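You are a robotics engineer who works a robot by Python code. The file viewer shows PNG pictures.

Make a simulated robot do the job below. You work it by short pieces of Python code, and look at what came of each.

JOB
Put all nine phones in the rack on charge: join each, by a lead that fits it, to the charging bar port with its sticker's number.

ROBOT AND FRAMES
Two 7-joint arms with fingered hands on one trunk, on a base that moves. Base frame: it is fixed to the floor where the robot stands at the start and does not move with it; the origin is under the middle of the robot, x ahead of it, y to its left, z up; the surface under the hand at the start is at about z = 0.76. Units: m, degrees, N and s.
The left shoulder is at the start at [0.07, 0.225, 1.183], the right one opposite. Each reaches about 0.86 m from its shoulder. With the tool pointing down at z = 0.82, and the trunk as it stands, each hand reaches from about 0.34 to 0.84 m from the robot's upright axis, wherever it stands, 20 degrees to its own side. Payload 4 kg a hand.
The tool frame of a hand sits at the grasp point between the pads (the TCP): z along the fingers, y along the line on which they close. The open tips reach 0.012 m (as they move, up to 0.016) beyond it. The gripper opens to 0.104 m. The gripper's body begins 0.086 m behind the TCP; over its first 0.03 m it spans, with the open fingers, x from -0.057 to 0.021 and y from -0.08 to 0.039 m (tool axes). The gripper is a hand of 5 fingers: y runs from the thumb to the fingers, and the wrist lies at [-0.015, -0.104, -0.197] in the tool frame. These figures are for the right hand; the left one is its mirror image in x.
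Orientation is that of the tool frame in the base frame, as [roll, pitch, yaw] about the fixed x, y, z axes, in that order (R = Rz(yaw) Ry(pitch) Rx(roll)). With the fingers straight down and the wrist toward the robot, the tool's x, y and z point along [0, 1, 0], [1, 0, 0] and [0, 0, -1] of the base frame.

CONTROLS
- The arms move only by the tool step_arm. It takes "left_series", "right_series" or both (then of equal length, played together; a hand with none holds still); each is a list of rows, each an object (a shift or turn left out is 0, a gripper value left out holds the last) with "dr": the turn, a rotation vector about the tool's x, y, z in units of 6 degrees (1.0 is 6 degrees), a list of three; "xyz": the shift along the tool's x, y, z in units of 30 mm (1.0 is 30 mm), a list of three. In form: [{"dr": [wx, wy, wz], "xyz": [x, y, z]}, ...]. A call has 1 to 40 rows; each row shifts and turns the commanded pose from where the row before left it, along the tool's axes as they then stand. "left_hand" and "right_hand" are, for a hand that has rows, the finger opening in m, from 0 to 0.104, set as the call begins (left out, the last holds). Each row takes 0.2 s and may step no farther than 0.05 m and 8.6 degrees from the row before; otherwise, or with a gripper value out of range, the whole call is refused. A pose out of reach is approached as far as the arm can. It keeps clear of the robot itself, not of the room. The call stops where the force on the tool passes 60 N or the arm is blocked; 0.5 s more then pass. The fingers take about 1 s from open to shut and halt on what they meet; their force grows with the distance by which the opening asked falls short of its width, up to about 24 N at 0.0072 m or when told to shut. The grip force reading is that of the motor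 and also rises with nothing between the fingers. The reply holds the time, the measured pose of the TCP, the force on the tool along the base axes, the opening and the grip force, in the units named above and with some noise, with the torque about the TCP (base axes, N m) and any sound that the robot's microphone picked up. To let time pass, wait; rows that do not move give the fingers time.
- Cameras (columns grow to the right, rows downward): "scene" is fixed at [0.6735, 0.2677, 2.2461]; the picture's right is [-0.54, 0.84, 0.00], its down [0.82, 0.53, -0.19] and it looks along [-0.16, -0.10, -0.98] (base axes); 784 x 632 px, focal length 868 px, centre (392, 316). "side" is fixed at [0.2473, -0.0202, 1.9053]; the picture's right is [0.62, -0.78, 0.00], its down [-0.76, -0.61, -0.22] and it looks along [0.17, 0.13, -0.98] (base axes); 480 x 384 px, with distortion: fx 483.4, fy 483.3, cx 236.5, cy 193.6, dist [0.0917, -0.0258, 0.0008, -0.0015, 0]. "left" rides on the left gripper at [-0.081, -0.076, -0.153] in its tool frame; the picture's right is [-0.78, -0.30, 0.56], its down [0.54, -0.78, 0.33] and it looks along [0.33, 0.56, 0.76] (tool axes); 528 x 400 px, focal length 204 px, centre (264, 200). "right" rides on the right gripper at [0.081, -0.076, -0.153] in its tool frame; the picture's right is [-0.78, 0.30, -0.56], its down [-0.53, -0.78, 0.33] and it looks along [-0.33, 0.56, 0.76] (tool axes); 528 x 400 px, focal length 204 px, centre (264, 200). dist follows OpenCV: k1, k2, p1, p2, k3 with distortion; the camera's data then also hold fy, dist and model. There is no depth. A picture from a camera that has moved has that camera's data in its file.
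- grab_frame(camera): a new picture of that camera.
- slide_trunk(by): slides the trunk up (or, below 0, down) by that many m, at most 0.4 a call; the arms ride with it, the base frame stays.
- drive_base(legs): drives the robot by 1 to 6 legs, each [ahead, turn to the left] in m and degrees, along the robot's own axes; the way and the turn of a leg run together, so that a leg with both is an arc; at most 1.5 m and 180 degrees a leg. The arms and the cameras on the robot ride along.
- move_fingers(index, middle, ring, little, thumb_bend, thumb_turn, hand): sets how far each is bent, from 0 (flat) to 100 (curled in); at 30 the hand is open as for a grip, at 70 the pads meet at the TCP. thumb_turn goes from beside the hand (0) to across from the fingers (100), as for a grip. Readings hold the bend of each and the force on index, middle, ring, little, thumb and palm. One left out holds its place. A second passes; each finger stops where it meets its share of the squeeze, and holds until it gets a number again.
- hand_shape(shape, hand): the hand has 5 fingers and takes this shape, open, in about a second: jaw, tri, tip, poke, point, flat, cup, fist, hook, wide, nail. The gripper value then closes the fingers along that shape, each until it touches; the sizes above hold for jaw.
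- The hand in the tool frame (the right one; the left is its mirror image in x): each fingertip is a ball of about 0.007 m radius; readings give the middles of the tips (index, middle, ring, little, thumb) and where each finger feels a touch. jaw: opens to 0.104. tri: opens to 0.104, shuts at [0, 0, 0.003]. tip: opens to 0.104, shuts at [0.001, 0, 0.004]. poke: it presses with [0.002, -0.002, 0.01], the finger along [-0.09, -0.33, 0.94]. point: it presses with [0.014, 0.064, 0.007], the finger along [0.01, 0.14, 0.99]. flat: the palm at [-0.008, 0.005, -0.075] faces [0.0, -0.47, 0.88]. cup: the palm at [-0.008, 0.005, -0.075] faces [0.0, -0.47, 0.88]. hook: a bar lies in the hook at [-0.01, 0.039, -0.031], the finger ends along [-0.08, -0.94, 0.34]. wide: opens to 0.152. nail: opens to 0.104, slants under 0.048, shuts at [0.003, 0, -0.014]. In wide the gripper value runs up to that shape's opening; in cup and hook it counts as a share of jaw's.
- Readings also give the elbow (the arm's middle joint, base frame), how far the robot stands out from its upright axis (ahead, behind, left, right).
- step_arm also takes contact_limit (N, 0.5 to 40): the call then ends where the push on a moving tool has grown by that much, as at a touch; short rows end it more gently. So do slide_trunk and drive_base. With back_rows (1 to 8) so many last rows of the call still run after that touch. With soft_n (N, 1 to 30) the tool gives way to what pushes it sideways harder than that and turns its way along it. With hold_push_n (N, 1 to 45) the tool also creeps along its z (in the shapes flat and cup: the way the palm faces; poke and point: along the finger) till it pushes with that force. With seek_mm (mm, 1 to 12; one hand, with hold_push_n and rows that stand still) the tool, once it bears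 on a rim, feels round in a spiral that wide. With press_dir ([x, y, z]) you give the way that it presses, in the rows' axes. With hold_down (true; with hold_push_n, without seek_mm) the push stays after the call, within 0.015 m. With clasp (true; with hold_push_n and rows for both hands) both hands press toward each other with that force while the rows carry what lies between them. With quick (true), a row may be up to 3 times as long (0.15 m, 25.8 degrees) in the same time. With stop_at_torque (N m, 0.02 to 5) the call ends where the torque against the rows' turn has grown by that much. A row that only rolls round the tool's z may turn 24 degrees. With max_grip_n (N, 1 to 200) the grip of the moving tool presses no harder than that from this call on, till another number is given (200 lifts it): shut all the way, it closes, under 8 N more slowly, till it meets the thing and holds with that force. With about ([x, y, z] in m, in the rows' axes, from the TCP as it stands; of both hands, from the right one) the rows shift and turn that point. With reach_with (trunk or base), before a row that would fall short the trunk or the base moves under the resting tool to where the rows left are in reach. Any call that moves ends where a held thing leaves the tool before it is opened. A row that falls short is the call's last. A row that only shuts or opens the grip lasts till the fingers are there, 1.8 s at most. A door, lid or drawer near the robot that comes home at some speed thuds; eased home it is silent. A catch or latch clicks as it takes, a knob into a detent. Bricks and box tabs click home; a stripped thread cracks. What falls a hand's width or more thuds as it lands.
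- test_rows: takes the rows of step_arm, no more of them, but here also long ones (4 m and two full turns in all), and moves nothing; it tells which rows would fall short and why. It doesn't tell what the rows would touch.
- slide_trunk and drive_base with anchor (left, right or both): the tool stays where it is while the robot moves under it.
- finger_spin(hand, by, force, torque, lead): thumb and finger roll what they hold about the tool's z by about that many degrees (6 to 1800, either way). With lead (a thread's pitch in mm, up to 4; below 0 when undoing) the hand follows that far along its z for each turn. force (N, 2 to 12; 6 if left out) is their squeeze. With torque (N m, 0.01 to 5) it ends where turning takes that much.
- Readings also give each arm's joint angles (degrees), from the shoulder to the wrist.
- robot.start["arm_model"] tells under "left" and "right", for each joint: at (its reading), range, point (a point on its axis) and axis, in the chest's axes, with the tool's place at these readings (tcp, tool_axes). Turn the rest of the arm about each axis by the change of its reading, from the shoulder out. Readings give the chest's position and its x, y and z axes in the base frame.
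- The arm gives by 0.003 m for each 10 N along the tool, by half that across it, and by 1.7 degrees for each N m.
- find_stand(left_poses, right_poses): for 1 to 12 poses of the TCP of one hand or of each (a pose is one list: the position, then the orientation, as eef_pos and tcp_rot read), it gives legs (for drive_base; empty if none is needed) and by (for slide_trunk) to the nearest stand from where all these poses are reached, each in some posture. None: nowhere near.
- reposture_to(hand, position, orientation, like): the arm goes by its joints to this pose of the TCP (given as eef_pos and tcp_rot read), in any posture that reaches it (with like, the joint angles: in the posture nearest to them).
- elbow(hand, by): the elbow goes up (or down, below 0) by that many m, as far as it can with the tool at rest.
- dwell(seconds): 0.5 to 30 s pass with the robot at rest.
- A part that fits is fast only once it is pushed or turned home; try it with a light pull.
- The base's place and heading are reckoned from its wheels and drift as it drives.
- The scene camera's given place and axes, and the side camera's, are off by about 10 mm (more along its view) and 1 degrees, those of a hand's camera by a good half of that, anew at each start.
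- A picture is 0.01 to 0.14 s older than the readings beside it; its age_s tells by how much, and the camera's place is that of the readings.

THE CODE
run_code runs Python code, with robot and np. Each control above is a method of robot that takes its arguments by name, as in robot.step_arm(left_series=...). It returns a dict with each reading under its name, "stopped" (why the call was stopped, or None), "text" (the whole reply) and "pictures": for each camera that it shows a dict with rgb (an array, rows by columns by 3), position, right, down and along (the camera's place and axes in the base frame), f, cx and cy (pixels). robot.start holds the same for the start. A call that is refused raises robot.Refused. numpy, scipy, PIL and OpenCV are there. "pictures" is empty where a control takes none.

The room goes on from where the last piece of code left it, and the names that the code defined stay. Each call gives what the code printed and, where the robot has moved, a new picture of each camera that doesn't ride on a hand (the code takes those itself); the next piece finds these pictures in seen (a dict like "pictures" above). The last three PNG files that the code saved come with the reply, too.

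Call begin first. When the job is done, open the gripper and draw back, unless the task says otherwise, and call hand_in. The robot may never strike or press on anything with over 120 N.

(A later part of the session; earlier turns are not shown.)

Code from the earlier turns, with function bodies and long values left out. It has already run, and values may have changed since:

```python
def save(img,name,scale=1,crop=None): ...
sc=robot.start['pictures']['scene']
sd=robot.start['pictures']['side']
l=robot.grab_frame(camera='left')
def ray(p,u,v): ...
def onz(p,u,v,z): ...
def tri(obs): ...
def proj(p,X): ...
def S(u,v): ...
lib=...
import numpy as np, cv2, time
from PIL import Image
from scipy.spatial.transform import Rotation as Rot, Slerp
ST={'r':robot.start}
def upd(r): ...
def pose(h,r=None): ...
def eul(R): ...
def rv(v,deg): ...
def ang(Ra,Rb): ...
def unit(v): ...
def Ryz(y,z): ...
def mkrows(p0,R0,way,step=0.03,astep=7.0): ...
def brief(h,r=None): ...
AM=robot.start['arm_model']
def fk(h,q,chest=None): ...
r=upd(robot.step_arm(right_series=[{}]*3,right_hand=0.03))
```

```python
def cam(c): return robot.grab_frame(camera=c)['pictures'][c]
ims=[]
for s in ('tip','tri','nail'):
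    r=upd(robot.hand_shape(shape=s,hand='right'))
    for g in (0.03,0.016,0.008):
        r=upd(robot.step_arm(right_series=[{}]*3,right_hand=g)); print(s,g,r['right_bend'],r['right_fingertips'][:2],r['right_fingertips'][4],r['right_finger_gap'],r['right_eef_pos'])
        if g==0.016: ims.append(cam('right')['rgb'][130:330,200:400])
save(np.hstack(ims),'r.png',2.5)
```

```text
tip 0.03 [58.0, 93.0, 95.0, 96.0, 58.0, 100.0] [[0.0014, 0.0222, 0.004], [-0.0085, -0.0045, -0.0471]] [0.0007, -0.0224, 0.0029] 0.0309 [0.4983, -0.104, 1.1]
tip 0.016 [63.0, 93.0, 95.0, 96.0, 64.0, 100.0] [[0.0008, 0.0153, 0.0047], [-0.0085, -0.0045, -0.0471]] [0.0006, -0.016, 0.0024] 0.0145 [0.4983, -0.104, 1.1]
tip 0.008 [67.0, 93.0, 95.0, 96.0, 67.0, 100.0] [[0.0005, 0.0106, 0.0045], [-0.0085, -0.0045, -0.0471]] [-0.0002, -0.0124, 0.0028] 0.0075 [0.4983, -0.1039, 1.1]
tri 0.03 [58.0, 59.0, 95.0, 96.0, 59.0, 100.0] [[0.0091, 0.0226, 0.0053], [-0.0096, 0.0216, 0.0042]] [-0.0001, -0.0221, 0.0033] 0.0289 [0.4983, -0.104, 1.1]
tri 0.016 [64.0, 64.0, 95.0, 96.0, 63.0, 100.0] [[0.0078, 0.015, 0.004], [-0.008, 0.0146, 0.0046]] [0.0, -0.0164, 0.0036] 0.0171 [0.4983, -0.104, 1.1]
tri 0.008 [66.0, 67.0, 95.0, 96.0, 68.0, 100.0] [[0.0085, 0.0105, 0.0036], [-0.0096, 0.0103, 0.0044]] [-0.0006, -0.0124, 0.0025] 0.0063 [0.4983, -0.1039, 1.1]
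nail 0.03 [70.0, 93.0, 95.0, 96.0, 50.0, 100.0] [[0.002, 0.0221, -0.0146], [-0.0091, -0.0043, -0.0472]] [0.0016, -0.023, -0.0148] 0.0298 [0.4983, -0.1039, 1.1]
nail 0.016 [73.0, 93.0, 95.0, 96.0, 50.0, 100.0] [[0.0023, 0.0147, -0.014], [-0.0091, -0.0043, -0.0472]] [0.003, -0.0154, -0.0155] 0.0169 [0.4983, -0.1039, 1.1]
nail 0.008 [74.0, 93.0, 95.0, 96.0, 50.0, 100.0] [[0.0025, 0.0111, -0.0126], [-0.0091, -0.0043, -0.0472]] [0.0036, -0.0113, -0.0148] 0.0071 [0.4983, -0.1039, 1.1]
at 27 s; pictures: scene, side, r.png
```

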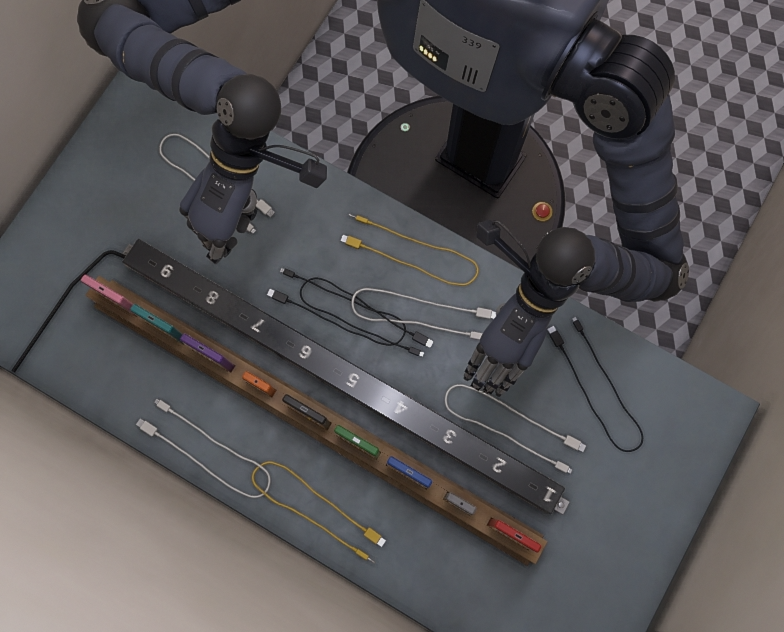

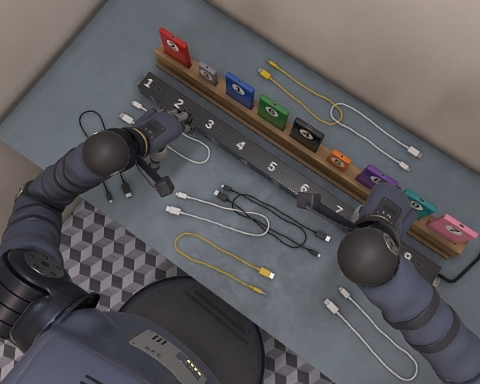

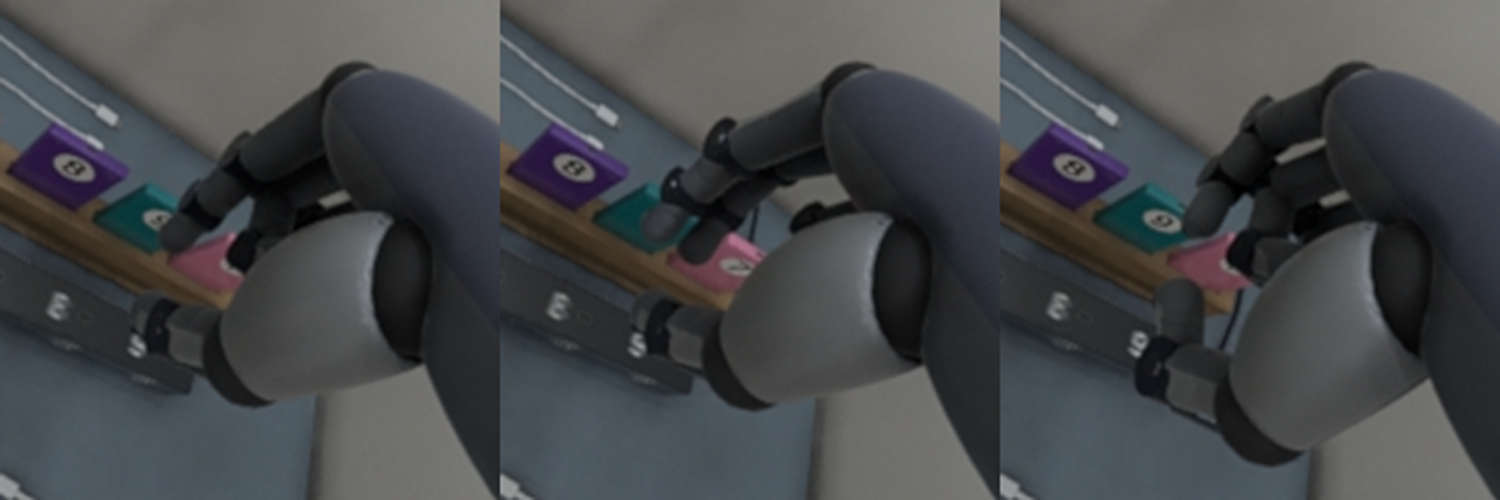

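```python
r=upd(robot.slide_trunk(by=0.08)); brief('left'); brief('right'); print(r['chest position'])
r=upd(robot.hand_shape(shape='nail',hand='left'))
r=upd(robot.step_arm(left_series=[{}]*3,left_hand=0.03,right_series=[{}]*3,right_hand=0.03))
p,R=pose('right')
rows=mkrows(p,R,[([0.52,-0.15,0.95],R)])
t=robot.test_rows(right_series=rows); print(t)
rows=mkrows(p,R,[([0.82,-0.15,0.78],R)])
t=robot.test_rows(right_series=rows); print(t)
```

```text
left pos [0.4048 0.2643 1.0501] rot [-179.8, 0.1, 90.0] F [0.2, -0.5, 0.2] gap 0.1035 ff [0.0, 0.0, 0.1, 0.0, 0.0, 0.1] q [15.5, 34.8, 0.7, 143.8, 35.9, -113.9, 29.8] stop None
right pos [ 0.4988 -0.1048  1.1796] rot [-179.9, -0.1, 90.0] F [1.1, 0.0, -0.2] gap 0.0071 ff [0.1, 0.1, 0.0, 0.0, 0.0, 0.0] q [84.1, 33.9, -60.2, 118.8, 60.0, -107.6, 70.8] stop None
[0.0011, 0.0006, 1.2613]
{'stopped': None, 'text': 'every row is in reach\nright fingertips at the last pose, as now bent (base frame): [[0.542, -0.149, 0.964], [0.516, -0.16, 0.997], [0.513, -0.176, 1.005], [0.512, -0.187, 1.012], [0.497, -0.149, 0.965]]', 'every row is in reach': '', 'right fingertips at the last pose, as now bent (base frame)': [[0.542, -0.149, 0.964], [0.516, -0.16, 0.997], [0.513, -0.176, 1.005], [0.512, -0.187, 1.012], [0.497, -0.149, 0.965]], 'pictures': {}}
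{'stopped': None, 'text': 'right hand would fall short: row 16, 17, 18 (row 16: the arm is stretched; short by 0.018 m and 0.0 degrees; no clear posture reaches the last pose from here; it does with the base 0.1 m ahead and 0.0 to the left and the trunk moved by -0.15; with reach_with the robot looks for a place from which the rows are in reach)\nright fingertips at the last pose, as now bent (base frame): [[0.842, -0.15, 0.793], [0.816, -0.161, 0.826], [0.813, -0.177, 0.834], [0.812, -0.188, 0.841], [0.797, -0.15, 0.794]]', 'right hand would fall short': 'row 16, 17, 18 (row 16: the arm is stretched; short by 0.018 m and 0.0 degrees; no clear posture reaches the last pose from here; it does with the base 0.1 m ahead and 0.0 to the left and the trunk moved by -0.15; with reach_with the robot looks for a place from which the rows are in reach)', 'right fingertips at the last pose, as now bent (base frame)': [[0.842, -0.15, 0.793], [0.816, -0.161, 0.826], [0.813, -0.177, 0.834], [0.812, -0.188, 0.841], [0.797, -0.15, 0.794]], 'pictures': {}}
at 31 s; pictures: scene, side
```

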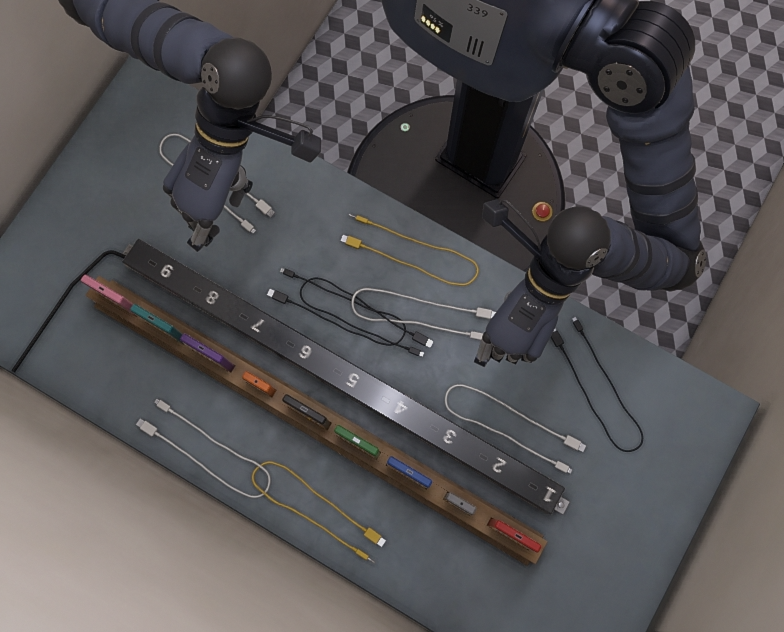

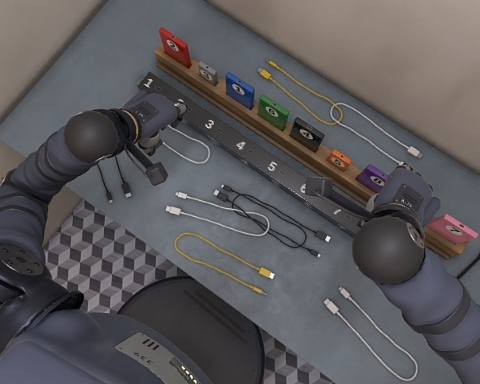

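```python
lib=r'''
MIR={'right':np.array([1.,1,1]),'left':np.array([-1.,1,1])}
HS=np.array([[0.002,0.022,-0.012,0.008],[0.002,-0.022,-0.012,0.008],[0.002,0.04,-0.03,0.011],[0.002,-0.04,-0.03,0.012],
 [0.005,0.035,-0.07,0.014],[0.002,-0.04,-0.07,0.022],[-0.011,0.02,-0.042,0.012],[-0.028,0.018,-0.046,0.012],[-0.046,0.012,-0.055,0.012],
 [-0.04,0.01,-0.09,0.02],[-0.04,-0.03,-0.11,0.022],[0.0,0.0,-0.1,0.025],[-0.015,-0.05,-0.125,0.04],[-0.015,-0.075,-0.16,0.043],[-0.015,-0.104,-0.197,0.05],
 [0.086,-0.085,-0.165,0.028],[0.045,-0.085,-0.165,0.02]])
def handsph(h,p,R): return (HS[:,:3]*MIR[h])@R.T+p, HS[:,3]
TH=np.radians(2.55); UN=np.array([np.cos(TH),np.sin(TH),0]); UU=np.array([-np.sin(TH),np.cos(TH),0]); UZ=np.array([0,0,1.])
O0=np.array([0.572,0.0925,0])
def fx(P): d=np.atleast_2d(P)-O0; return np.stack([d@UN,d@UU,d[:,2]],1)
BOX={'table':([-0.34,-0.7,0.6],[0.4,0.7,0.76]),'wall':([0.28,-2,0],[1,2,3]),'bar':([-0.026,-0.43,0.7],[0.026,0.43,0.805]),
     'rack':([0.055,-0.43,0.7],[0.115,0.43,0.82]),'phones':([0.075,-0.43,0.7],[0.095,0.43,0.91])}
def clear(P,rad,skip=()):
    Q=fx(P);best=(9,None,None)
    for n,(a,b) in BOX.items():
        if n in skip: continue
        a=np.array(a);b=np.array(b)
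        d=np.linalg.norm(np.maximum(0,np.maximum(a-Q,Q-b)),axis=1)-rad
        i=np.argmin(d)
        if d[i]<best[0]: best=(round(float(d[i]),4),n,int(i))
    return best
def pathposes(p,R,rows):
    out=[]
    for w in rows:
        p=p+R@np.array(w.get('xyz',[0,0,0]))*0.03; R=R@Rot.from_rotvec(np.radians(np.array(w.get('dr',[0,0,0]),float)*6)).as_matrix(); out.append((p,R))
    return out
def test(h,rows):
    t=robot.test_rows(**{h+'_series':rows}); return ('every row is in reach' in t), t['text'].split('\n')[0]
def go(h,way,step=0.03,astep=7.0,grip=None,minclr=0.01,skip=(),chk=True,**kw):
    if not isinstance(way,list): way=[way]
    p,R=pose(h)
    rows=mkrows(p,R,way,step,astep)
    if minclr is not None:
        c=min((clear(*handsph(h,a,b),skip) for a,b in pathposes(p,R,rows)),key=lambda x:x[0])
        if c[0]<minclr: raise RuntimeError('clearance %s'%(c,))
    while rows:
        part,rows=rows[:40],rows[40:]
        if chk:
            ok,tx=test(h,part)
            if not ok: raise RuntimeError(tx)
        a={h+'_series':part}; a.update(kw)
        if grip is not None: a[h+'_hand']=float(grip)
        r=upd(robot.step_arm(**a))
        if r['stopped']: print('STOPPED',r['stopped']); break
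    return r
def cam(c): return robot.grab_frame(camera=c)['pictures'][c]
SN=globals().get('SN',[])
def snap(h,n=2,wait=0.5):
    if wait: upd(robot.dwell(seconds=wait))
    ps=[cam(h) for i in range(n)]
    p=dict(ps[0]); p['rgb']=np.mean([q['rgb'].astype(np.float32) for q in ps],0).round().astype(np.uint8)
    for k in ('position','right','down','along'): p[k]=np.mean([q[k] for q in ps],0)
    p['h']=h; p['tcp']=pose(h); p['id']=len(SN); p['tips']=np.array(ST['r'][h+'_fingertips']); SN.append(p); return p
def RD(yaw=0): return rv([0,0,1],yaw)@Ryz([1,0,0],[0,0,-1])
def grid(ims,cols,name,scale=1):
    ims=[(i['rgb'] if isinstance(i,dict) else i) for i in ims]
    H=max(i.shape[0] for i in ims);W=max(i.shape[1] for i in ims)
    rows=(len(ims)+cols-1)//cols; G=np.zeros((rows*H,cols*W,3),np.uint8)
    for k,i in enumerate(ims): G[k//cols*H:k//cols*H+i.shape[0],k%cols*W:k%cols*W+i.shape[1]]=i
    save(G,name,scale)
'''
open('lib1.py','w').write(lib); exec(lib)
out=[]
for y in (-0.32,-0.2,-0.08,0.04):
    tgt=np.array([0.58,y,0.95])
    go('right',(tgt,RD()))
    out.append(snap('right')); brief('right')
grid(out,2,'g.png',1.5)
```

```text
right pos [ 0.5799 -0.3183  0.9523] rot [-179.9, -0.1, 90.0] F [-0.3, 0.2, -0.2] gap 0.0314 ff [0.0, 0.0, 0.0, 0.1, 0.0, 0.1] q [57.2, 61.9, -68.0, 101.7, 48.3, -57.7, 45.9] stop None
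right pos [ 0.5791 -0.2045  0.947 ] rot [-179.9, -0.1, 90.0] F [0.8, 0.7, 0.6] gap 0.0314 ff [0.1, 0.1, 0.0, 0.1, 0.1, 0.0] q [58.9, 47.9, -70.5, 105.0, 38.3, -69.8, 58.8] stop None
right pos [ 0.5801 -0.0831  0.9495] rot [179.8, 0.4, 89.9] F [-0.2, 0.6, 0.2] gap 0.0314 ff [0.0, 0.0, 0.0, 0.0, 0.1, 0.0] q [60.9, 29.5, -73.3, 100.2, 31.3, -80.5, 67.0] stop None
right pos [0.5792 0.0451 0.9515] rot [-179.9, 0.0, 89.9] F [-0.7, 0.6, 0.2] gap 0.0314 ff [0.1, 0.1, 0.0, 0.1, 0.0, 0.0] q [63.3, 9.2, -75.6, 86.9, 27.9, -85.7, 71.8] stop None
at 41 s; pictures: scene, side, g.png
```

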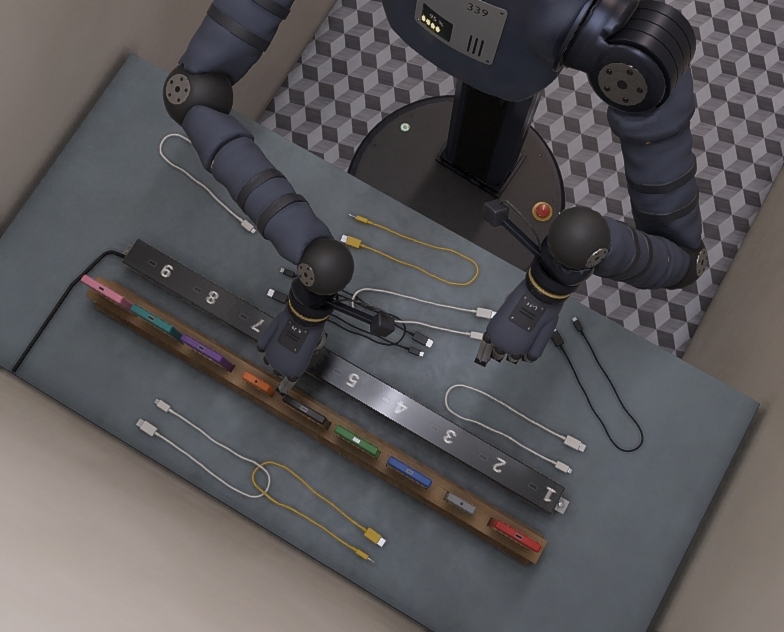

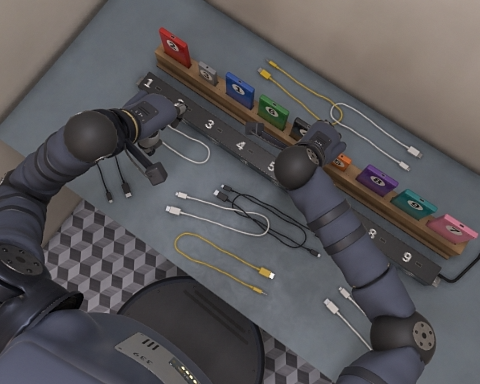

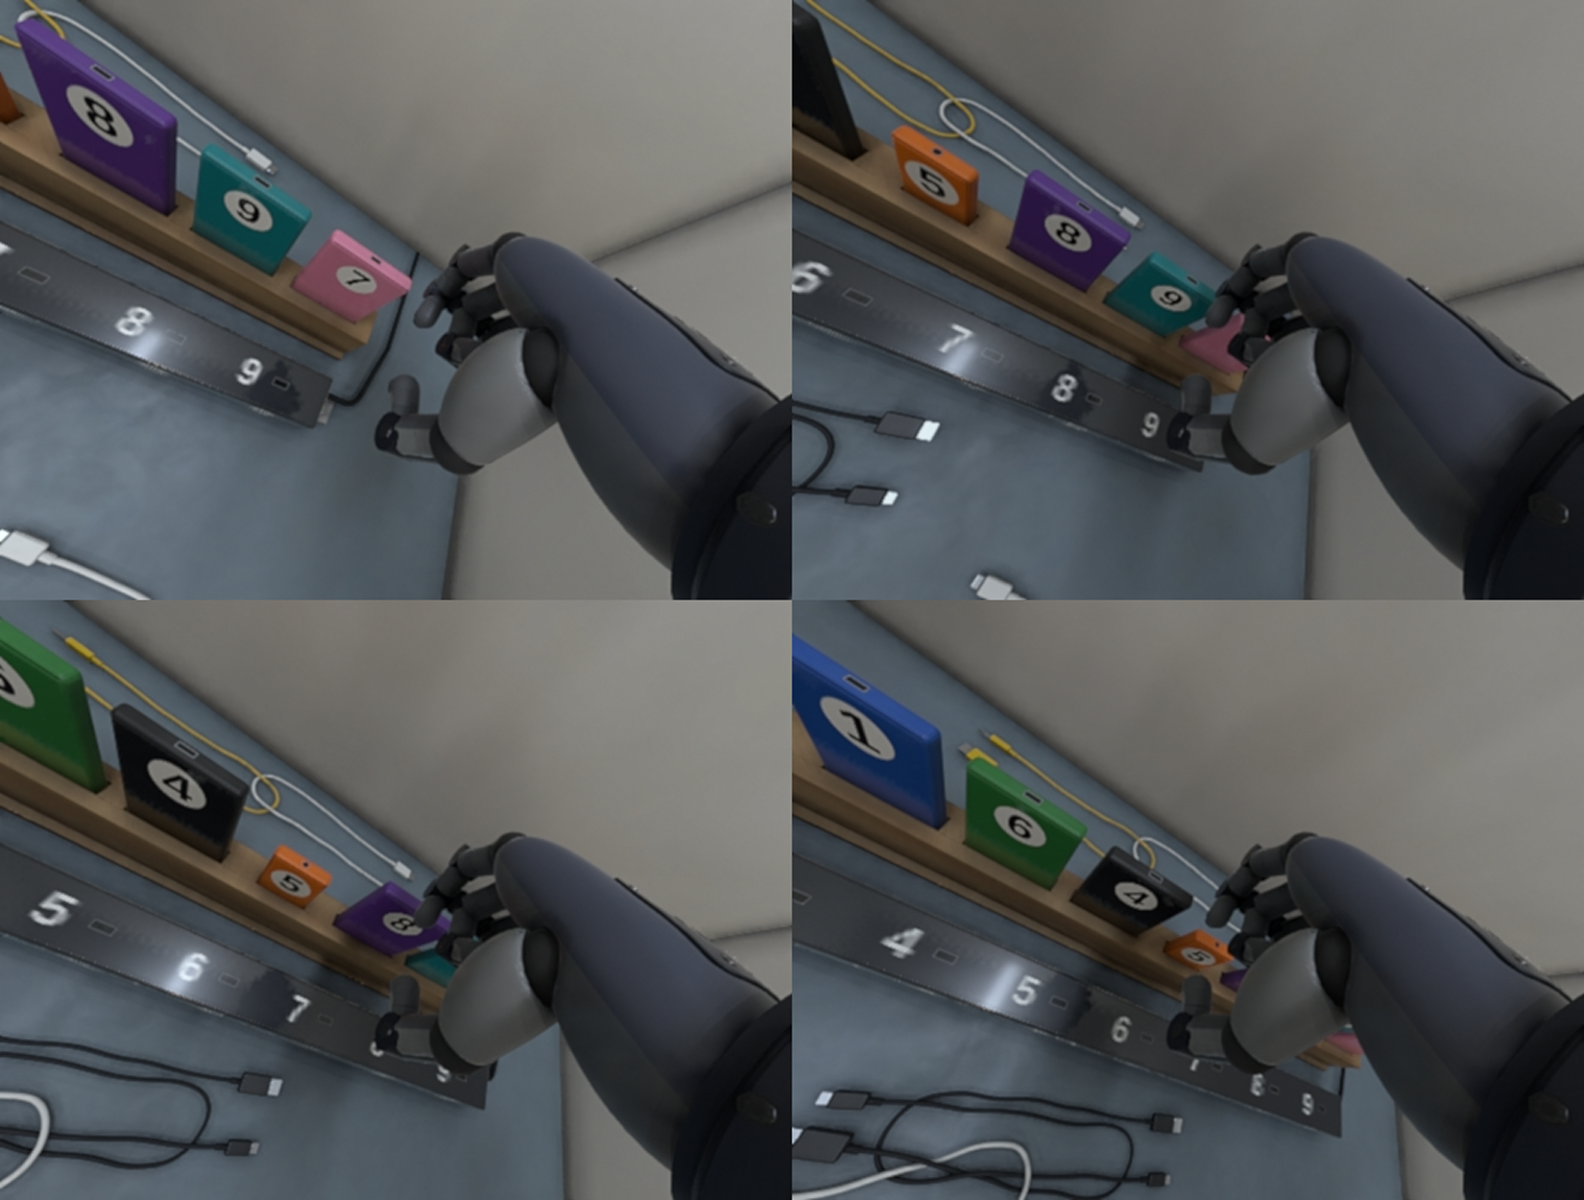

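```python
def pp(tag): r=ST['r']; print(tag,r['time_s'],r['right_eef_pos'],r['right_tcp_rot'],r['chest position'],r['robot x, y, heading'])
pp('now')
upd(robot.dwell(seconds=1.0)); pp('dwell')
upd(robot.step_arm(right_series=[{}])); pp('zero')
upd(robot.step_arm(right_series=[{}]*3)); pp('zero3')
for d in (-0.005,-0.002,-0.03,-0.001,0.001,0.003):
    upd(robot.step_arm(right_series=[{'xyz':[d/0.03,0,0]}])); pp('dy %g'%d)
    upd(robot.dwell(seconds=0.5)); pp('  dwell')
upd(robot.step_arm(right_series=[{'xyz':[-1,0,0]}]*4)); pp('dy -0.12')
upd(robot.dwell(seconds=0.5)); pp('  dwell')
upd(robot.dwell(seconds=0.5)); pp('  dwell')
upd(robot.step_arm(right_series=[{}]*3)); pp('zero3')
upd(robot.step_arm(right_series=[{'xyz':[-1,0,0]}]*4+[{}]*3)); pp('dy -0.12 + rest')
upd(robot.dwell(seconds=0.5)); pp('  dwell')
```

```text
now 40.6 [0.5792, 0.0451, 0.9515] [-179.9, 0.0, 89.9] [0.0009, -0.0002, 1.2613] [-0.0002, -0.001, -0.2]
dwell 41.6 [0.5792, 0.0454, 0.9515] [-179.9, 0.0, 89.9] [0.001, -0.0001, 1.2613] [-0.0002, -0.001, -0.2]
zero 41.8 [0.5792, 0.0454, 0.9515] [-179.9, 0.0, 89.9] [0.001, -0.0001, 1.2613] [-0.0002, -0.001, -0.2]
zero3 42.5 [0.5792, 0.0453, 0.9515] [-179.9, 0.0, 89.9] [0.001, -0.0001, 1.2613] [-0.0002, -0.001, -0.2]
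dy -0.005 43.1 [0.5789, 0.0398, 0.9519] [-179.9, 0.0, 89.9] [0.001, -0.0004, 1.2618] [-0.0002, -0.001, -0.2]
  dwell 43.6 [0.579, 0.0399, 0.9518] [-179.9, 0.0, 89.9] [0.001, -0.0002, 1.2618] [-0.0002, -0.001, -0.2]
dy -0.002 44.2 [0.5801, 0.0388, 0.951] [-179.9, 0.0, 89.9] [0.001, -0.0003, 1.2618] [-0.0002, -0.001, -0.2]
  dwell 44.7 [0.5801, 0.0389, 0.9509] [-179.8, 0.0, 89.9] [0.001, -0.0002, 1.2618] [-0.0002, -0.001, -0.2]
dy -0.03 45.9 [0.5816, 0.0059, 0.9517] [-179.8, -0.1, 89.9] [0.0009, -0.0009, 1.2618] [-0.0002, -0.001, -0.2]
  dwell 46.4 [0.5817, 0.0064, 0.9518] [-179.9, 0.0, 89.9] [0.001, -0.0004, 1.2618] [-0.0002, -0.001, -0.2]
dy -0.001 47.3 [0.5812, 0.0058, 0.9499] [-179.8, 0.0, 89.9] [0.001, -0.0001, 1.2618] [-0.0002, -0.001, -0.2]
  dwell 47.8 [0.5811, 0.0059, 0.95] [-179.9, 0.0, 89.9] [0.001, -0.0001, 1.2618] [-0.0002, -0.001, -0.2]
dy 0.001 48.3 [0.5814, 0.0074, 0.9501] [-179.9, 0.0, 89.9] [0.001, -0.0, 1.2618] [-0.0002, -0.001, -0.2]
  dwell 48.8 [0.5814, 0.0073, 0.9501] [-179.9, 0.0, 89.9] [0.001, -0.0001, 1.2618] [-0.0002, -0.001, -0.2]
dy 0.003 49.6 [0.5811, 0.0107, 0.9503] [-179.9, 0.0, 89.9] [0.001, -0.0002, 1.2618] [-0.0002, -0.001, -0.2]
  dwell 50.1 [0.5811, 0.011, 0.9504] [-179.9, 0.0, 89.9] [0.001, -0.0001, 1.2618] [-0.0002, -0.001, -0.2]
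dy -0.12 51.5 [0.5807, -0.1098, 0.9517] [-179.9, -0.1, 89.9] [0.0006, 0.0015, 1.2639] [-0.0002, -0.001, -0.2]
  dwell 52.0 [0.5806, -0.1102, 0.9514] [-179.8, 0.0, 89.9] [0.001, 0.0005, 1.2626] [-0.0002, -0.001, -0.2]
  dwell 52.5 [0.5806, -0.1103, 0.9515] [-179.9, 0.0, 89.9] [0.001, 0.0003, 1.2626] [-0.0002, -0.001, -0.2]
zero3 53.2 [0.5806, -0.1103, 0.9515] [-179.9, 0.0, 89.9] [0.001, 0.0002, 1.2626] [-0.0002, -0.001, -0.2]
dy -0.12 + rest 54.7 [0.5808, -0.226, 0.9486] [-179.8, 0.0, 89.9] [-0.0006, 0.0003, 1.2647] [-0.0002, -0.001, -0.2]
  dwell 55.2 [0.5807, -0.2262, 0.9486] [-179.9, 0.0, 89.9] [-0.0007, 0.0001, 1.2647] [-0.0002, -0.001, -0.2]
at 55 s; pictures: scene, side
```

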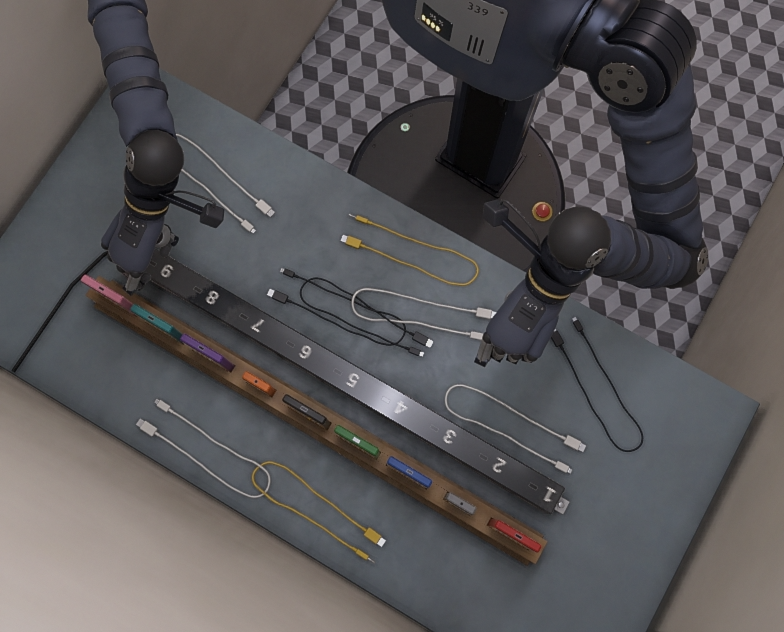

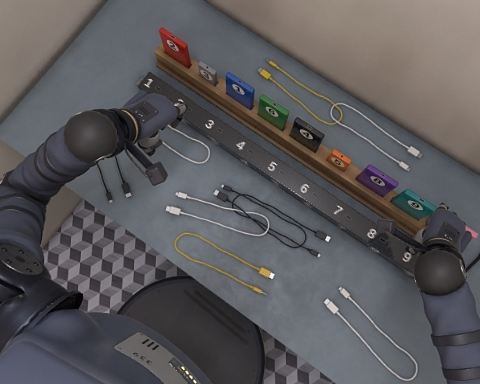

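```python
lib=r'''
def fine(h,p,R,tol=0.0008,atol=0.7,n=5,**kw):
    for i in range(n):
        q,Q=pose(h)
        if np.linalg.norm(q-p)<tol and ang(Q,R)<atol: break
        rows=mkrows(q,Q,[(p,R)],0.012,4)
        r=upd(robot.step_arm(**{h+'_series':rows},**kw))
        if r['stopped']: print('STOPPED',r['stopped']); break
    return np.linalg.norm(pose(h)[0]-p)
def rect(p,c,a,b,wa,wb,res):
    # picture of plane through c; image x along a, image y along b
    na,nb=int(wa/res),int(wb/res)
    A,B=np.meshgrid((np.arange(na)-(na-1)/2)*res,(np.arange(nb)-(nb-1)/2)*res)
    X=np.array(c)+A[...,None]*np.array(a)+B[...,None]*np.array(b)
    uv=proj(p,X.reshape(-1,3)).reshape(nb,na,2).astype(np.float32)
    uv[((X-p['position'])@p['along'])<0.01]=-1e4
    return cv2.remap(p['rgb'],uv[...,0],uv[...,1],cv2.INTER_CUBIC)
def top(p,c,w=0.04,res=0.0002,hgt=None): return rect(p,c,-UU,-UN,w,hgt or w,res)
'''
open('lib2.py','w').write(lib); exec(lib)
out=[]
for yaw in (-45,-90,-125):
    go('right',([0.54,-0.25,0.95],RD(yaw))); out.append(snap('right')); brief('right')
grid(out,2,'g.png',1.5)
```

```text
right pos [ 0.541  -0.2536  0.9517] rot [-179.9, -0.4, 45.2] F [-0.2, 0.2, -0.8] gap 0.0314 ff [0.1, 0.1, 0.1, 0.0, 0.0, 0.0] q [54.8, 44.9, -66.3, 109.5, 29.6, -101.8, 97.5] stop None
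right pos [ 0.5399 -0.2494  0.9487] rot [-180.0, -0.1, 0.0] F [-0.7, -0.3, -0.4] gap 0.0314 ff [0.0, 0.0, 0.0, 0.1, 0.1, 0.0] q [72.7, 34.1, -86.2, 91.2, 54.4, -115.2, 143.6] stop None
right pos [ 0.5404 -0.2494  0.9511] rot [179.7, -0.1, -35.0] F [-0.2, -0.3, -0.3] gap 0.0314 ff [0.0, 0.0, 0.1, 0.1, 0.0, 0.0] q [80.1, 28.1, -94.6, 74.0, 78.5, -115.7, 171.2] stop None
at 62 s; pictures: scene, side, g.png
```

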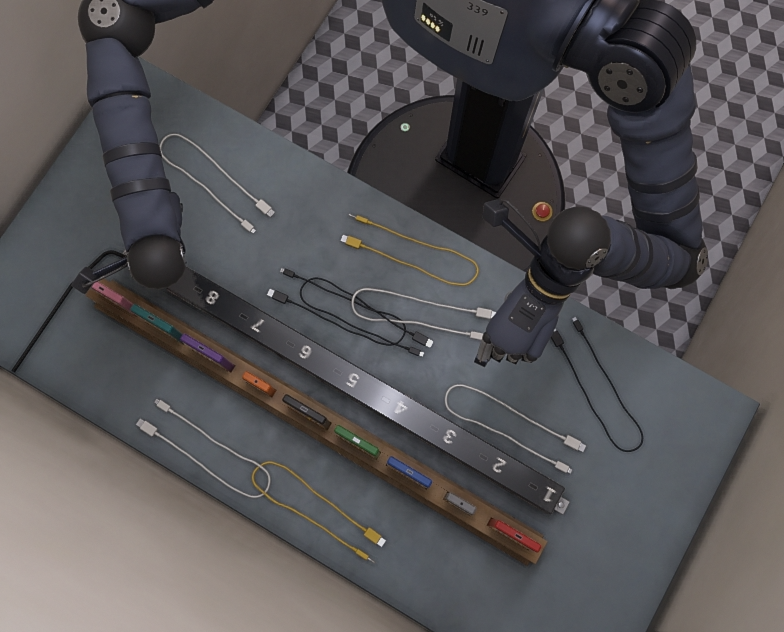

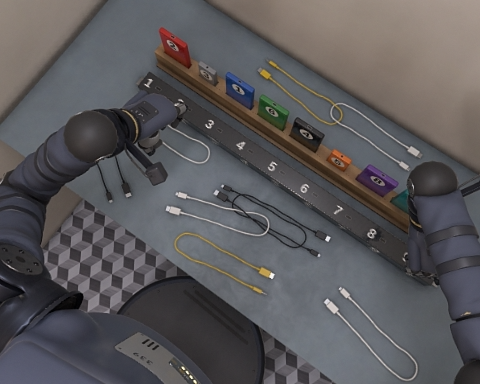

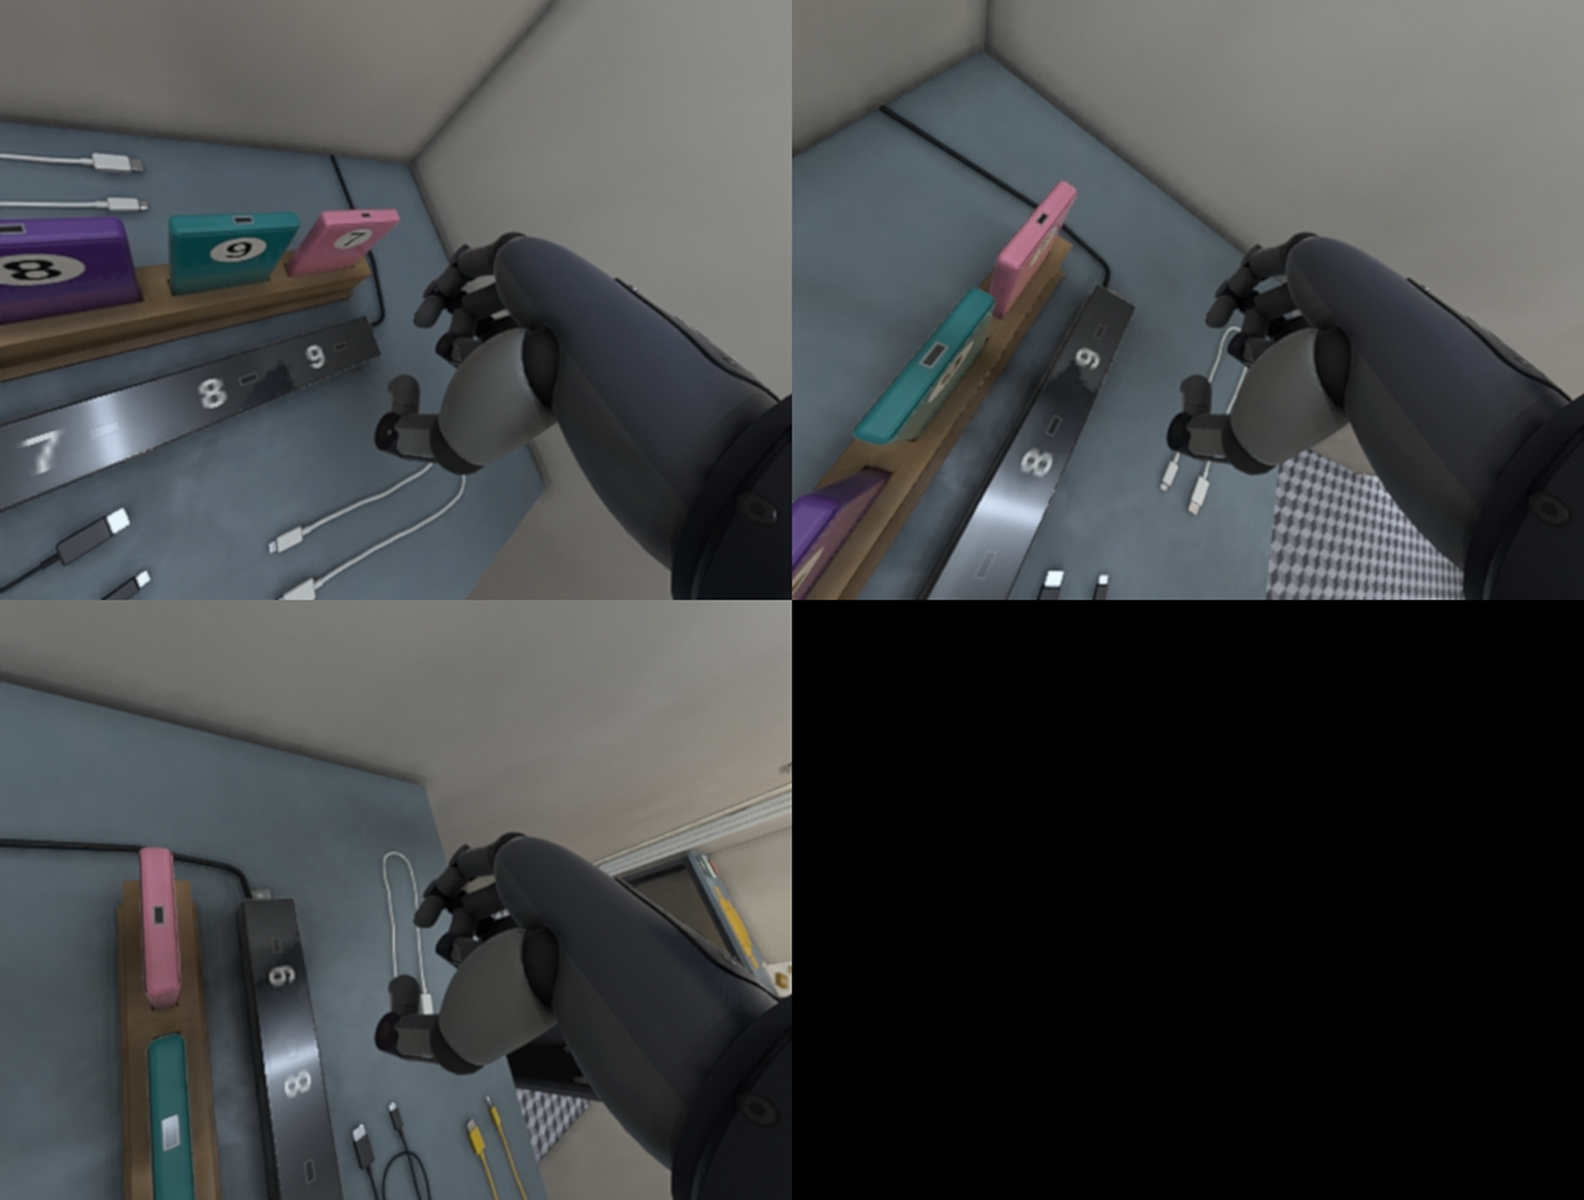

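```python
for uv in [(0,238),(132,52),(757,402),(653,630)]: print('table',onz(sc,*uv,0.76))
for uv in [(330,15),(272,128),(783,200),(690,350)]: print('floor',onz(sc,*uv,0.0))
print(ST['r']['right_elbow'],ST['r']['left_elbow'],ST['r']['stands out'])
def G(u,v,cols=2,s=1.5):
    u/=s;v/=s; return (u%528-0.17,v%400-0.17)
for n,obs in dict(pink=[(0,376,260),(4,366,215),(5,1043,218),(6,158,915)],teal=[(0,262,182),(1,1194,281),(4,243,219),(5,934,355),(6,171,1131)],
   purple=[(0,102,73),(1,1084,206)],orange=[(1,937,152),(2,305,864),(3,1217,945)],black=[(2,187,749),(3,1156,875)],
   p9=[(0,281,383),(4,340,346),(5,1101,331),(6,276,945)],p8=[(0,176,339),(1,1094,398),(4,247,379),(5,1053,426)],p7=[(0,33,275),(1,992,355),(2,324,1021),(5,986,565),(6,309,1170)],
   p6=[(1,858,297),(2,229,980),(3,1149,1038)],p5=[(2,103,928),(3,1059,1001)],
   b1A_tip=[(1,928,431),(2,274,1086),(3,1175,1125),(4,118,520),(5,1053,578)],corner=[(4,413,165),(5,985,50)]).items():
    X,e=tri([(SN[i],*G(u,v)) for i,u,v in obs]); print(n,X,e*1000)
```

```text
table [ 0.6958 -0.5457  0.76  ]
table [ 0.2804 -0.5595  0.76  ]
table [0.2228 0.7195 0.76  ]
table [0.6425 0.7545 0.76  ]
floor [-0.3152 -0.5805  0.    ]
floor [ 0.0529 -0.5266  0.    ]
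floor [-0.5269  0.7492  0.    ]
floor [-0.0323  0.7387  0.    ]
[0.3673, -0.3628, 1.2118] [0.1587, 0.4106, 1.0075] [0.65, 0.27, 0.489, 0.434]
pink [ 0.6547 -0.2887  0.9251] [1.3907 0.2748 0.9046 0.7363]
teal [ 0.65   -0.1957  0.9255] [2.0944 3.1149 0.8868 1.0384 1.1484]
purple [ 0.6419 -0.1033  0.9302] [0.9241 0.9241]
orange [ 0.6377 -0.0104  0.8896] [1.1572 0.6673 1.6565]
black [0.6348 0.0813 0.9278] [0.6267 0.6267]
p9 [ 0.5694 -0.2922  0.8051] [2.8993 1.4663 1.8663 2.0856]
p8 [ 0.5648 -0.1982  0.8006] [1.2977 1.077  1.6546 0.8675]
p7 [ 0.5595 -0.1051  0.8032] [4.2425 0.5952 3.0819 1.0378 3.4993]
p6 [ 0.5529 -0.0137  0.8116] [0.8482 0.5393 0.8162]
p5 [0.5494 0.0791 0.808 ] [0.2494 0.2494]
b1A_tip [ 0.4957 -0.099   0.7661] [0.9262 1.0803 3.3026 2.856  2.0761]
corner [ 0.8763 -0.5842  0.7498] [3.1687 3.1687]
at 62 s; pictures: none, as the robot has not moved
```

```python
lib=r'''
O0=np.array([0.552,0.080,0])
BOX={'table':([-0.33,-0.7,0.6],[0.4,0.7,0.76]),'wall':([0.28,-2,0],[1,2,3]),'wallR':([-2,-2,0],[2,-0.645,3]),'wallL':([-2,0.66,0],[2,2,3]),
     'bar':([-0.024,-0.42,0.7],[0.024,0.42,0.806]),
     'rack':([0.058,-0.42,0.7],[0.112,0.42,0.835]),'phones':([0.078,-0.41,0.7],[0.092,0.41,0.93])}
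LO=np.array([a for a,b in AM['right']['range']]);HI=np.array([b for a,b in AM['right']['range']])
def _rod(a,t):
    K=np.array([[0,-a[2],a[1]],[a[2],0,-a[0]],[-a[1],a[0],0]]); return np.eye(3)+np.sin(t)*K+(1-np.cos(t))*K@K
_M={h:([unit(a) for a in AM[h]['axis']],[np.array(c) for c in AM[h]['point']],np.array(AM[h]['tcp']),Rot.from_matrix(np.array(AM[h]['tool_axes']).T).as_matrix()) for h in AM}
def fk(h,q,chest=None):
    A,Cs,tc,Rt=_M[h]; at=AM[h]['at']; R=np.eye(3); t=np.zeros(3); pts=[];axs=[]
    for i in range(7):
        a=A[i];c=Cs[i]; pts.append(R@c+t);axs.append(R@a)
        Ri=_rod(a,np.radians(q[i]-at[i])); t=R@(c-Ri@c)+t; R=R@Ri
    if chest is None: C=np.array(ST['r']['chest axes']).T; c0=np.array(ST['r']['chest position'])
    else: c0,C=chest
    return C@(R@tc+t)+c0, C@R@Rt, np.array(pts)@C.T+c0, np.array(axs)@C.T
def ik(h,p,R,q0,chest=None,it=40,marg=1.0):
    q=np.array(q0,float)
    for k in range(it):
        a,A,pts,axs=fk(h,q,chest)
        e=np.r_[p-a,0.3*Rot.from_matrix(R@A.T).as_rotvec()]
        if np.linalg.norm(e)<3e-4: break
        J=np.vstack([np.cross(axs,a-pts).T,0.3*axs.T]); w=np.ones(7)
        for _ in range(3):
            Jw=J*w; dq=np.degrees(w*(Jw.T@np.linalg.solve(Jw@Jw.T+1e-4*np.eye(6),e)))
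            bad=((q>=HI-marg-1e-6)&(dq>0))|((q<=LO+marg+1e-6)&(dq<0))
            if not bad.any(): break
            w[bad]=0
        m=np.abs(dq).max()
        if m>15: dq*=15/m
        q=np.clip(q+dq,LO+marg,HI-marg)
    return q,np.linalg.norm(e)
def armsph(h,q,chest=None):
    pts=fk(h,q,chest)[2]; s,e,w=pts[1],pts[3],pts[5]
    P=[s+(e-s)*t for t in (0.5,0.75,1)]+[e+(w-e)*t for t in (0.25,0.5,0.75,1)]
    return np.array(P),np.array([0.06,0.058,0.058,0.05,0.047,0.045,0.05])
def sols(h,p,R,chest=None,n=24,seed=0):
    rg=np.random.default_rng(seed);out=[]
    for i in range(n):
        q0=np.array([rg.uniform(0,90),rg.uniform(0,60),rg.uniform(-90,30),rg.uniform(50,130),rg.uniform(-150,150),rg.uniform(-100,100),rg.uniform(-160,160)])
        q,e=ik(h,p,R,q0,chest,60)
        if e<1e-3:
            c=clear(*armsph(h,q,chest))[0]
            out.append((round(float(min((q-LO).min(),(HI-q).min()))),c,q.round()))
    out.sort(key=lambda x:-min(x[0],x[1]*500)); return out
def Rplug(h,cfg,a,m,th):
    # a: plug axis (to its tip), m: side of the plug on which the hand is, th: angle between tool z and a
    a=unit(a);m=unit(m);t=np.radians(th)
    z=a*np.cos(t)-m*np.sin(t); x=a*np.sin(t)+m*np.cos(t)
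    s=1 if (cfg=='A')==(h=='right') else -1
    x=s*x; return np.stack([x,np.cross(z,x),z],1)
'''
open('lib3.py','w').write(lib); exec(lib)
t0=time.time()
for cfg in 'AB':
  for y in (-0.29,-0.1,0.08,0.27):
    for x,z in ((0.555,0.82),(0.64,0.94)):
        s=sols('right',np.array([x,y,z]),Rplug('right',cfg,-UZ,-UN,55),n=14)
        print(cfg,y,z,len(s),s[:2])
print(time.time()-t0)
```

```text
A -0.29 0.82 11 [(51, 0.1207, array([  2.,  28.,  -0.,  86., -95.,  51.,  44.])), (49, 0.1207, array([  2.,  26.,   2.,  86., -98.,  54.,  43.]))]
A -0.29 0.94 11 [(54, 0.117, array([  20.,   31.,   -4.,   85., -102.,   60.,   61.])), (54, 0.117, array([  21.,   33.,   -7.,   85.,   80.,  -57., -118.]))]
A -0.1 0.82 11 [(50, 0.123, array([ 18.,  35., -47.,  94.,  48., -20., -80.])), (50, 0.1286, array([ 16.,  34., -45.,  94.,  50., -21., -83.]))]
A -0.1 0.94 11 [(50, 0.1262, array([ 35.,  33., -45.,  94.,  56., -35., -78.])), (50, 0.0953, array([ 47.,  40., -64.,  94.,  55., -25., -63.]))]
A 0.08 0.82 11 [(41, 0.1355, array([ 47.,  18., -91.,  84., -13., -28.,   5.])), (36, 0.1355, array([ 28.,  13., -63.,  84.,   7., -26., -40.]))]
A 0.08 0.94 11 [(40, 0.147, array([  73.,   17., -102.,   83.,   11.,  -25.,    8.])), (36, 0.147, array([ 45.,  13., -61.,  83.,  28., -36., -48.]))]
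A 0.27 0.82 6 [(6, 0.1324, array([ 48., -17., -92.,  47., -13., -26.,   8.])), (5, 0.1323, array([ 38., -18., -73.,  47., -14., -23., -16.]))]
A 0.27 0.94 12 [(5, 0.141, array([  71.,  -18., -103.,   46.,   21.,  -23.,    1.])), (5, 0.1409, array([ 56., -18., -72.,  46.,  17., -28., -32.]))]
B -0.29 0.82 11 [(25, 0.1109, array([  2.,  19., -26.,  94., -43., -68., 147.])), (6, 0.1039, array([ 27.,  39., -68.,  95., 158.,  85.,  -6.]))]
B -0.29 0.94 11 [(35, 0.1495, array([ 17.,  12., -18.,  97., -36., -74., 125.])), (28, 0.1462, array([ 27.,  29., -40.,  97., -22., -84., 144.]))]
B -0.1 0.82 10 [(18, 0.1108, array([ 26.,  10., -66.,  81., 146.,  96., -13.])), (17, 0.1109, array([  7.,  -6., -34.,  81., -63., -76., 150.]))]
B -0.1 0.94 12 [(21, 0.1516, array([ 32.,   3., -48.,  83., -38., -94., 145.])), (19, 0.1517, array([ 33.,   4., -50.,  83., -35., -96., 147.]))]
B 0.08 0.82 7 [(1, 0.1109, array([ 34., -22., -73.,  41., 148.,  95.,  -2.])), (1, 0.1109, array([  47.,  -21., -100.,   41.,    1.,  -98., -171.]))]
B 0.08 0.94 9 [(2, 0.1451, array([  68.,  -21., -105.,   45., -157.,   98.,    4.])), (1, 0.1449, array([ 49., -22., -66.,  45., 154.,  97., -15.]))]
B 0.27 0.82 0 []
B 0.27 0.94 0 []
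4.214325428009033
at 62 s; pictures: none, as the robot has not moved
```

```python
lib=r'''
def predict(h,rows):
    p,R=pose(h); q=np.array(ST['r'][h+'_joint angles'],float); cs=[];qs=[]
    o='left' if h=='right' else 'right'
    Po,ro=armsph(o,ST['r'][o+'_joint angles']); P2,r2=handsph(o,*pose(o)); Po=np.vstack([Po,P2]);ro=np.r_[ro,r2]
    for a,b in pathposes(p,R,rows):
        q,e=ik(h,a,b,q); P,rr=armsph(h,q); cs.append(clear(P,rr)); qs.append(q)
    return min(cs,key=lambda x:x[0]),qs[-1]
def go(h,way,step=0.03,astep=7.0,grip=None,minclr=0.01,skip=(),chk=True,armclr=0.015,**kw):
    if not isinstance(way,list): way=[way]
    p,R=pose(h)
    rows=mkrows(p,R,way,step,astep)
    if minclr is not None:
        c=min((clear(*handsph(h,a,b),skip) for a,b in pathposes(p,R,rows)),key=lambda x:x[0])
        if c[0]<minclr: raise RuntimeError('clearance %s'%(c,))
    if armclr is not None:
        c,q=predict(h,rows)
        if c[0]<armclr: raise RuntimeError('arm clearance %s %s'%(c,q))
    while rows:
        part,rows=rows[:40],rows[40:]
        if chk:
            ok,tx=test(h,part)
            if not ok: raise RuntimeError(tx)
        a={h+'_series':part}; a.update(kw)
        if grip is not None: a[h+'_hand']=float(grip)
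        r=upd(robot.step_arm(**a))
        if r['stopped']: print('STOPPED',r['stopped']); break
    c=clear(*armsph(h,r[h+'_joint angles']))
    if c[0]<0.03: print('!! arm near',c)
    return r
CAMP={'right':np.array([0.081,-0.076,-0.153]),'left':np.array([-0.081,-0.076,-0.153])}
'''
open('lib4.py','w').write(lib); exec(lib)
go('right',([0.55,-0.15,0.97],RD(0))); brief('right')
go('right',([0.55,-0.10,0.97],RD(50))); brief('right'); snap('right')
R=Rplug('right','A',-UZ,-UN,40)
go('right',([0.62,-0.10,1.0],R)); brief('right'); print(ST['r']['right_elbow']); s=snap('right')
grid(SN[-2:],2,'g.png',1.5)
```

```text
right pos [ 0.5492 -0.1512  0.9714] rot [-179.9, 0.2, 90.1] F [-0.6, -0.1, 0.1] gap 0.0314 ff [0.1, 0.0, 0.0, 0.1, 0.0, 0.0] q [97.7, 41.1, -117.2, 112.0, 46.6, -60.3, 88.6] stop None
right pos [ 0.5503 -0.1009  0.97  ] rot [179.7, -0.4, 140.0] F [0.2, 0.7, -0.1] gap 0.0314 ff [0.1, 0.0, 0.0, 0.0, 0.0, 0.0] q [101.1, 38.7, -123.1, 101.2, 82.6, -26.4, 17.6] stop None
right pos [ 0.6183 -0.1     0.9993] rot [-179.6, 40.3, -177.4] F [0.6, 0.0, 0.8] gap 0.0314 ff [0.0, 0.0, 0.0, 0.0, 0.0, 0.0] q [98.0, 40.7, -120.0, 98.3, 79.5, -12.6, -39.6] stop None
[0.3306, -0.4255, 1.2904]
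at 71 s; pictures: scene, side, g.png
```

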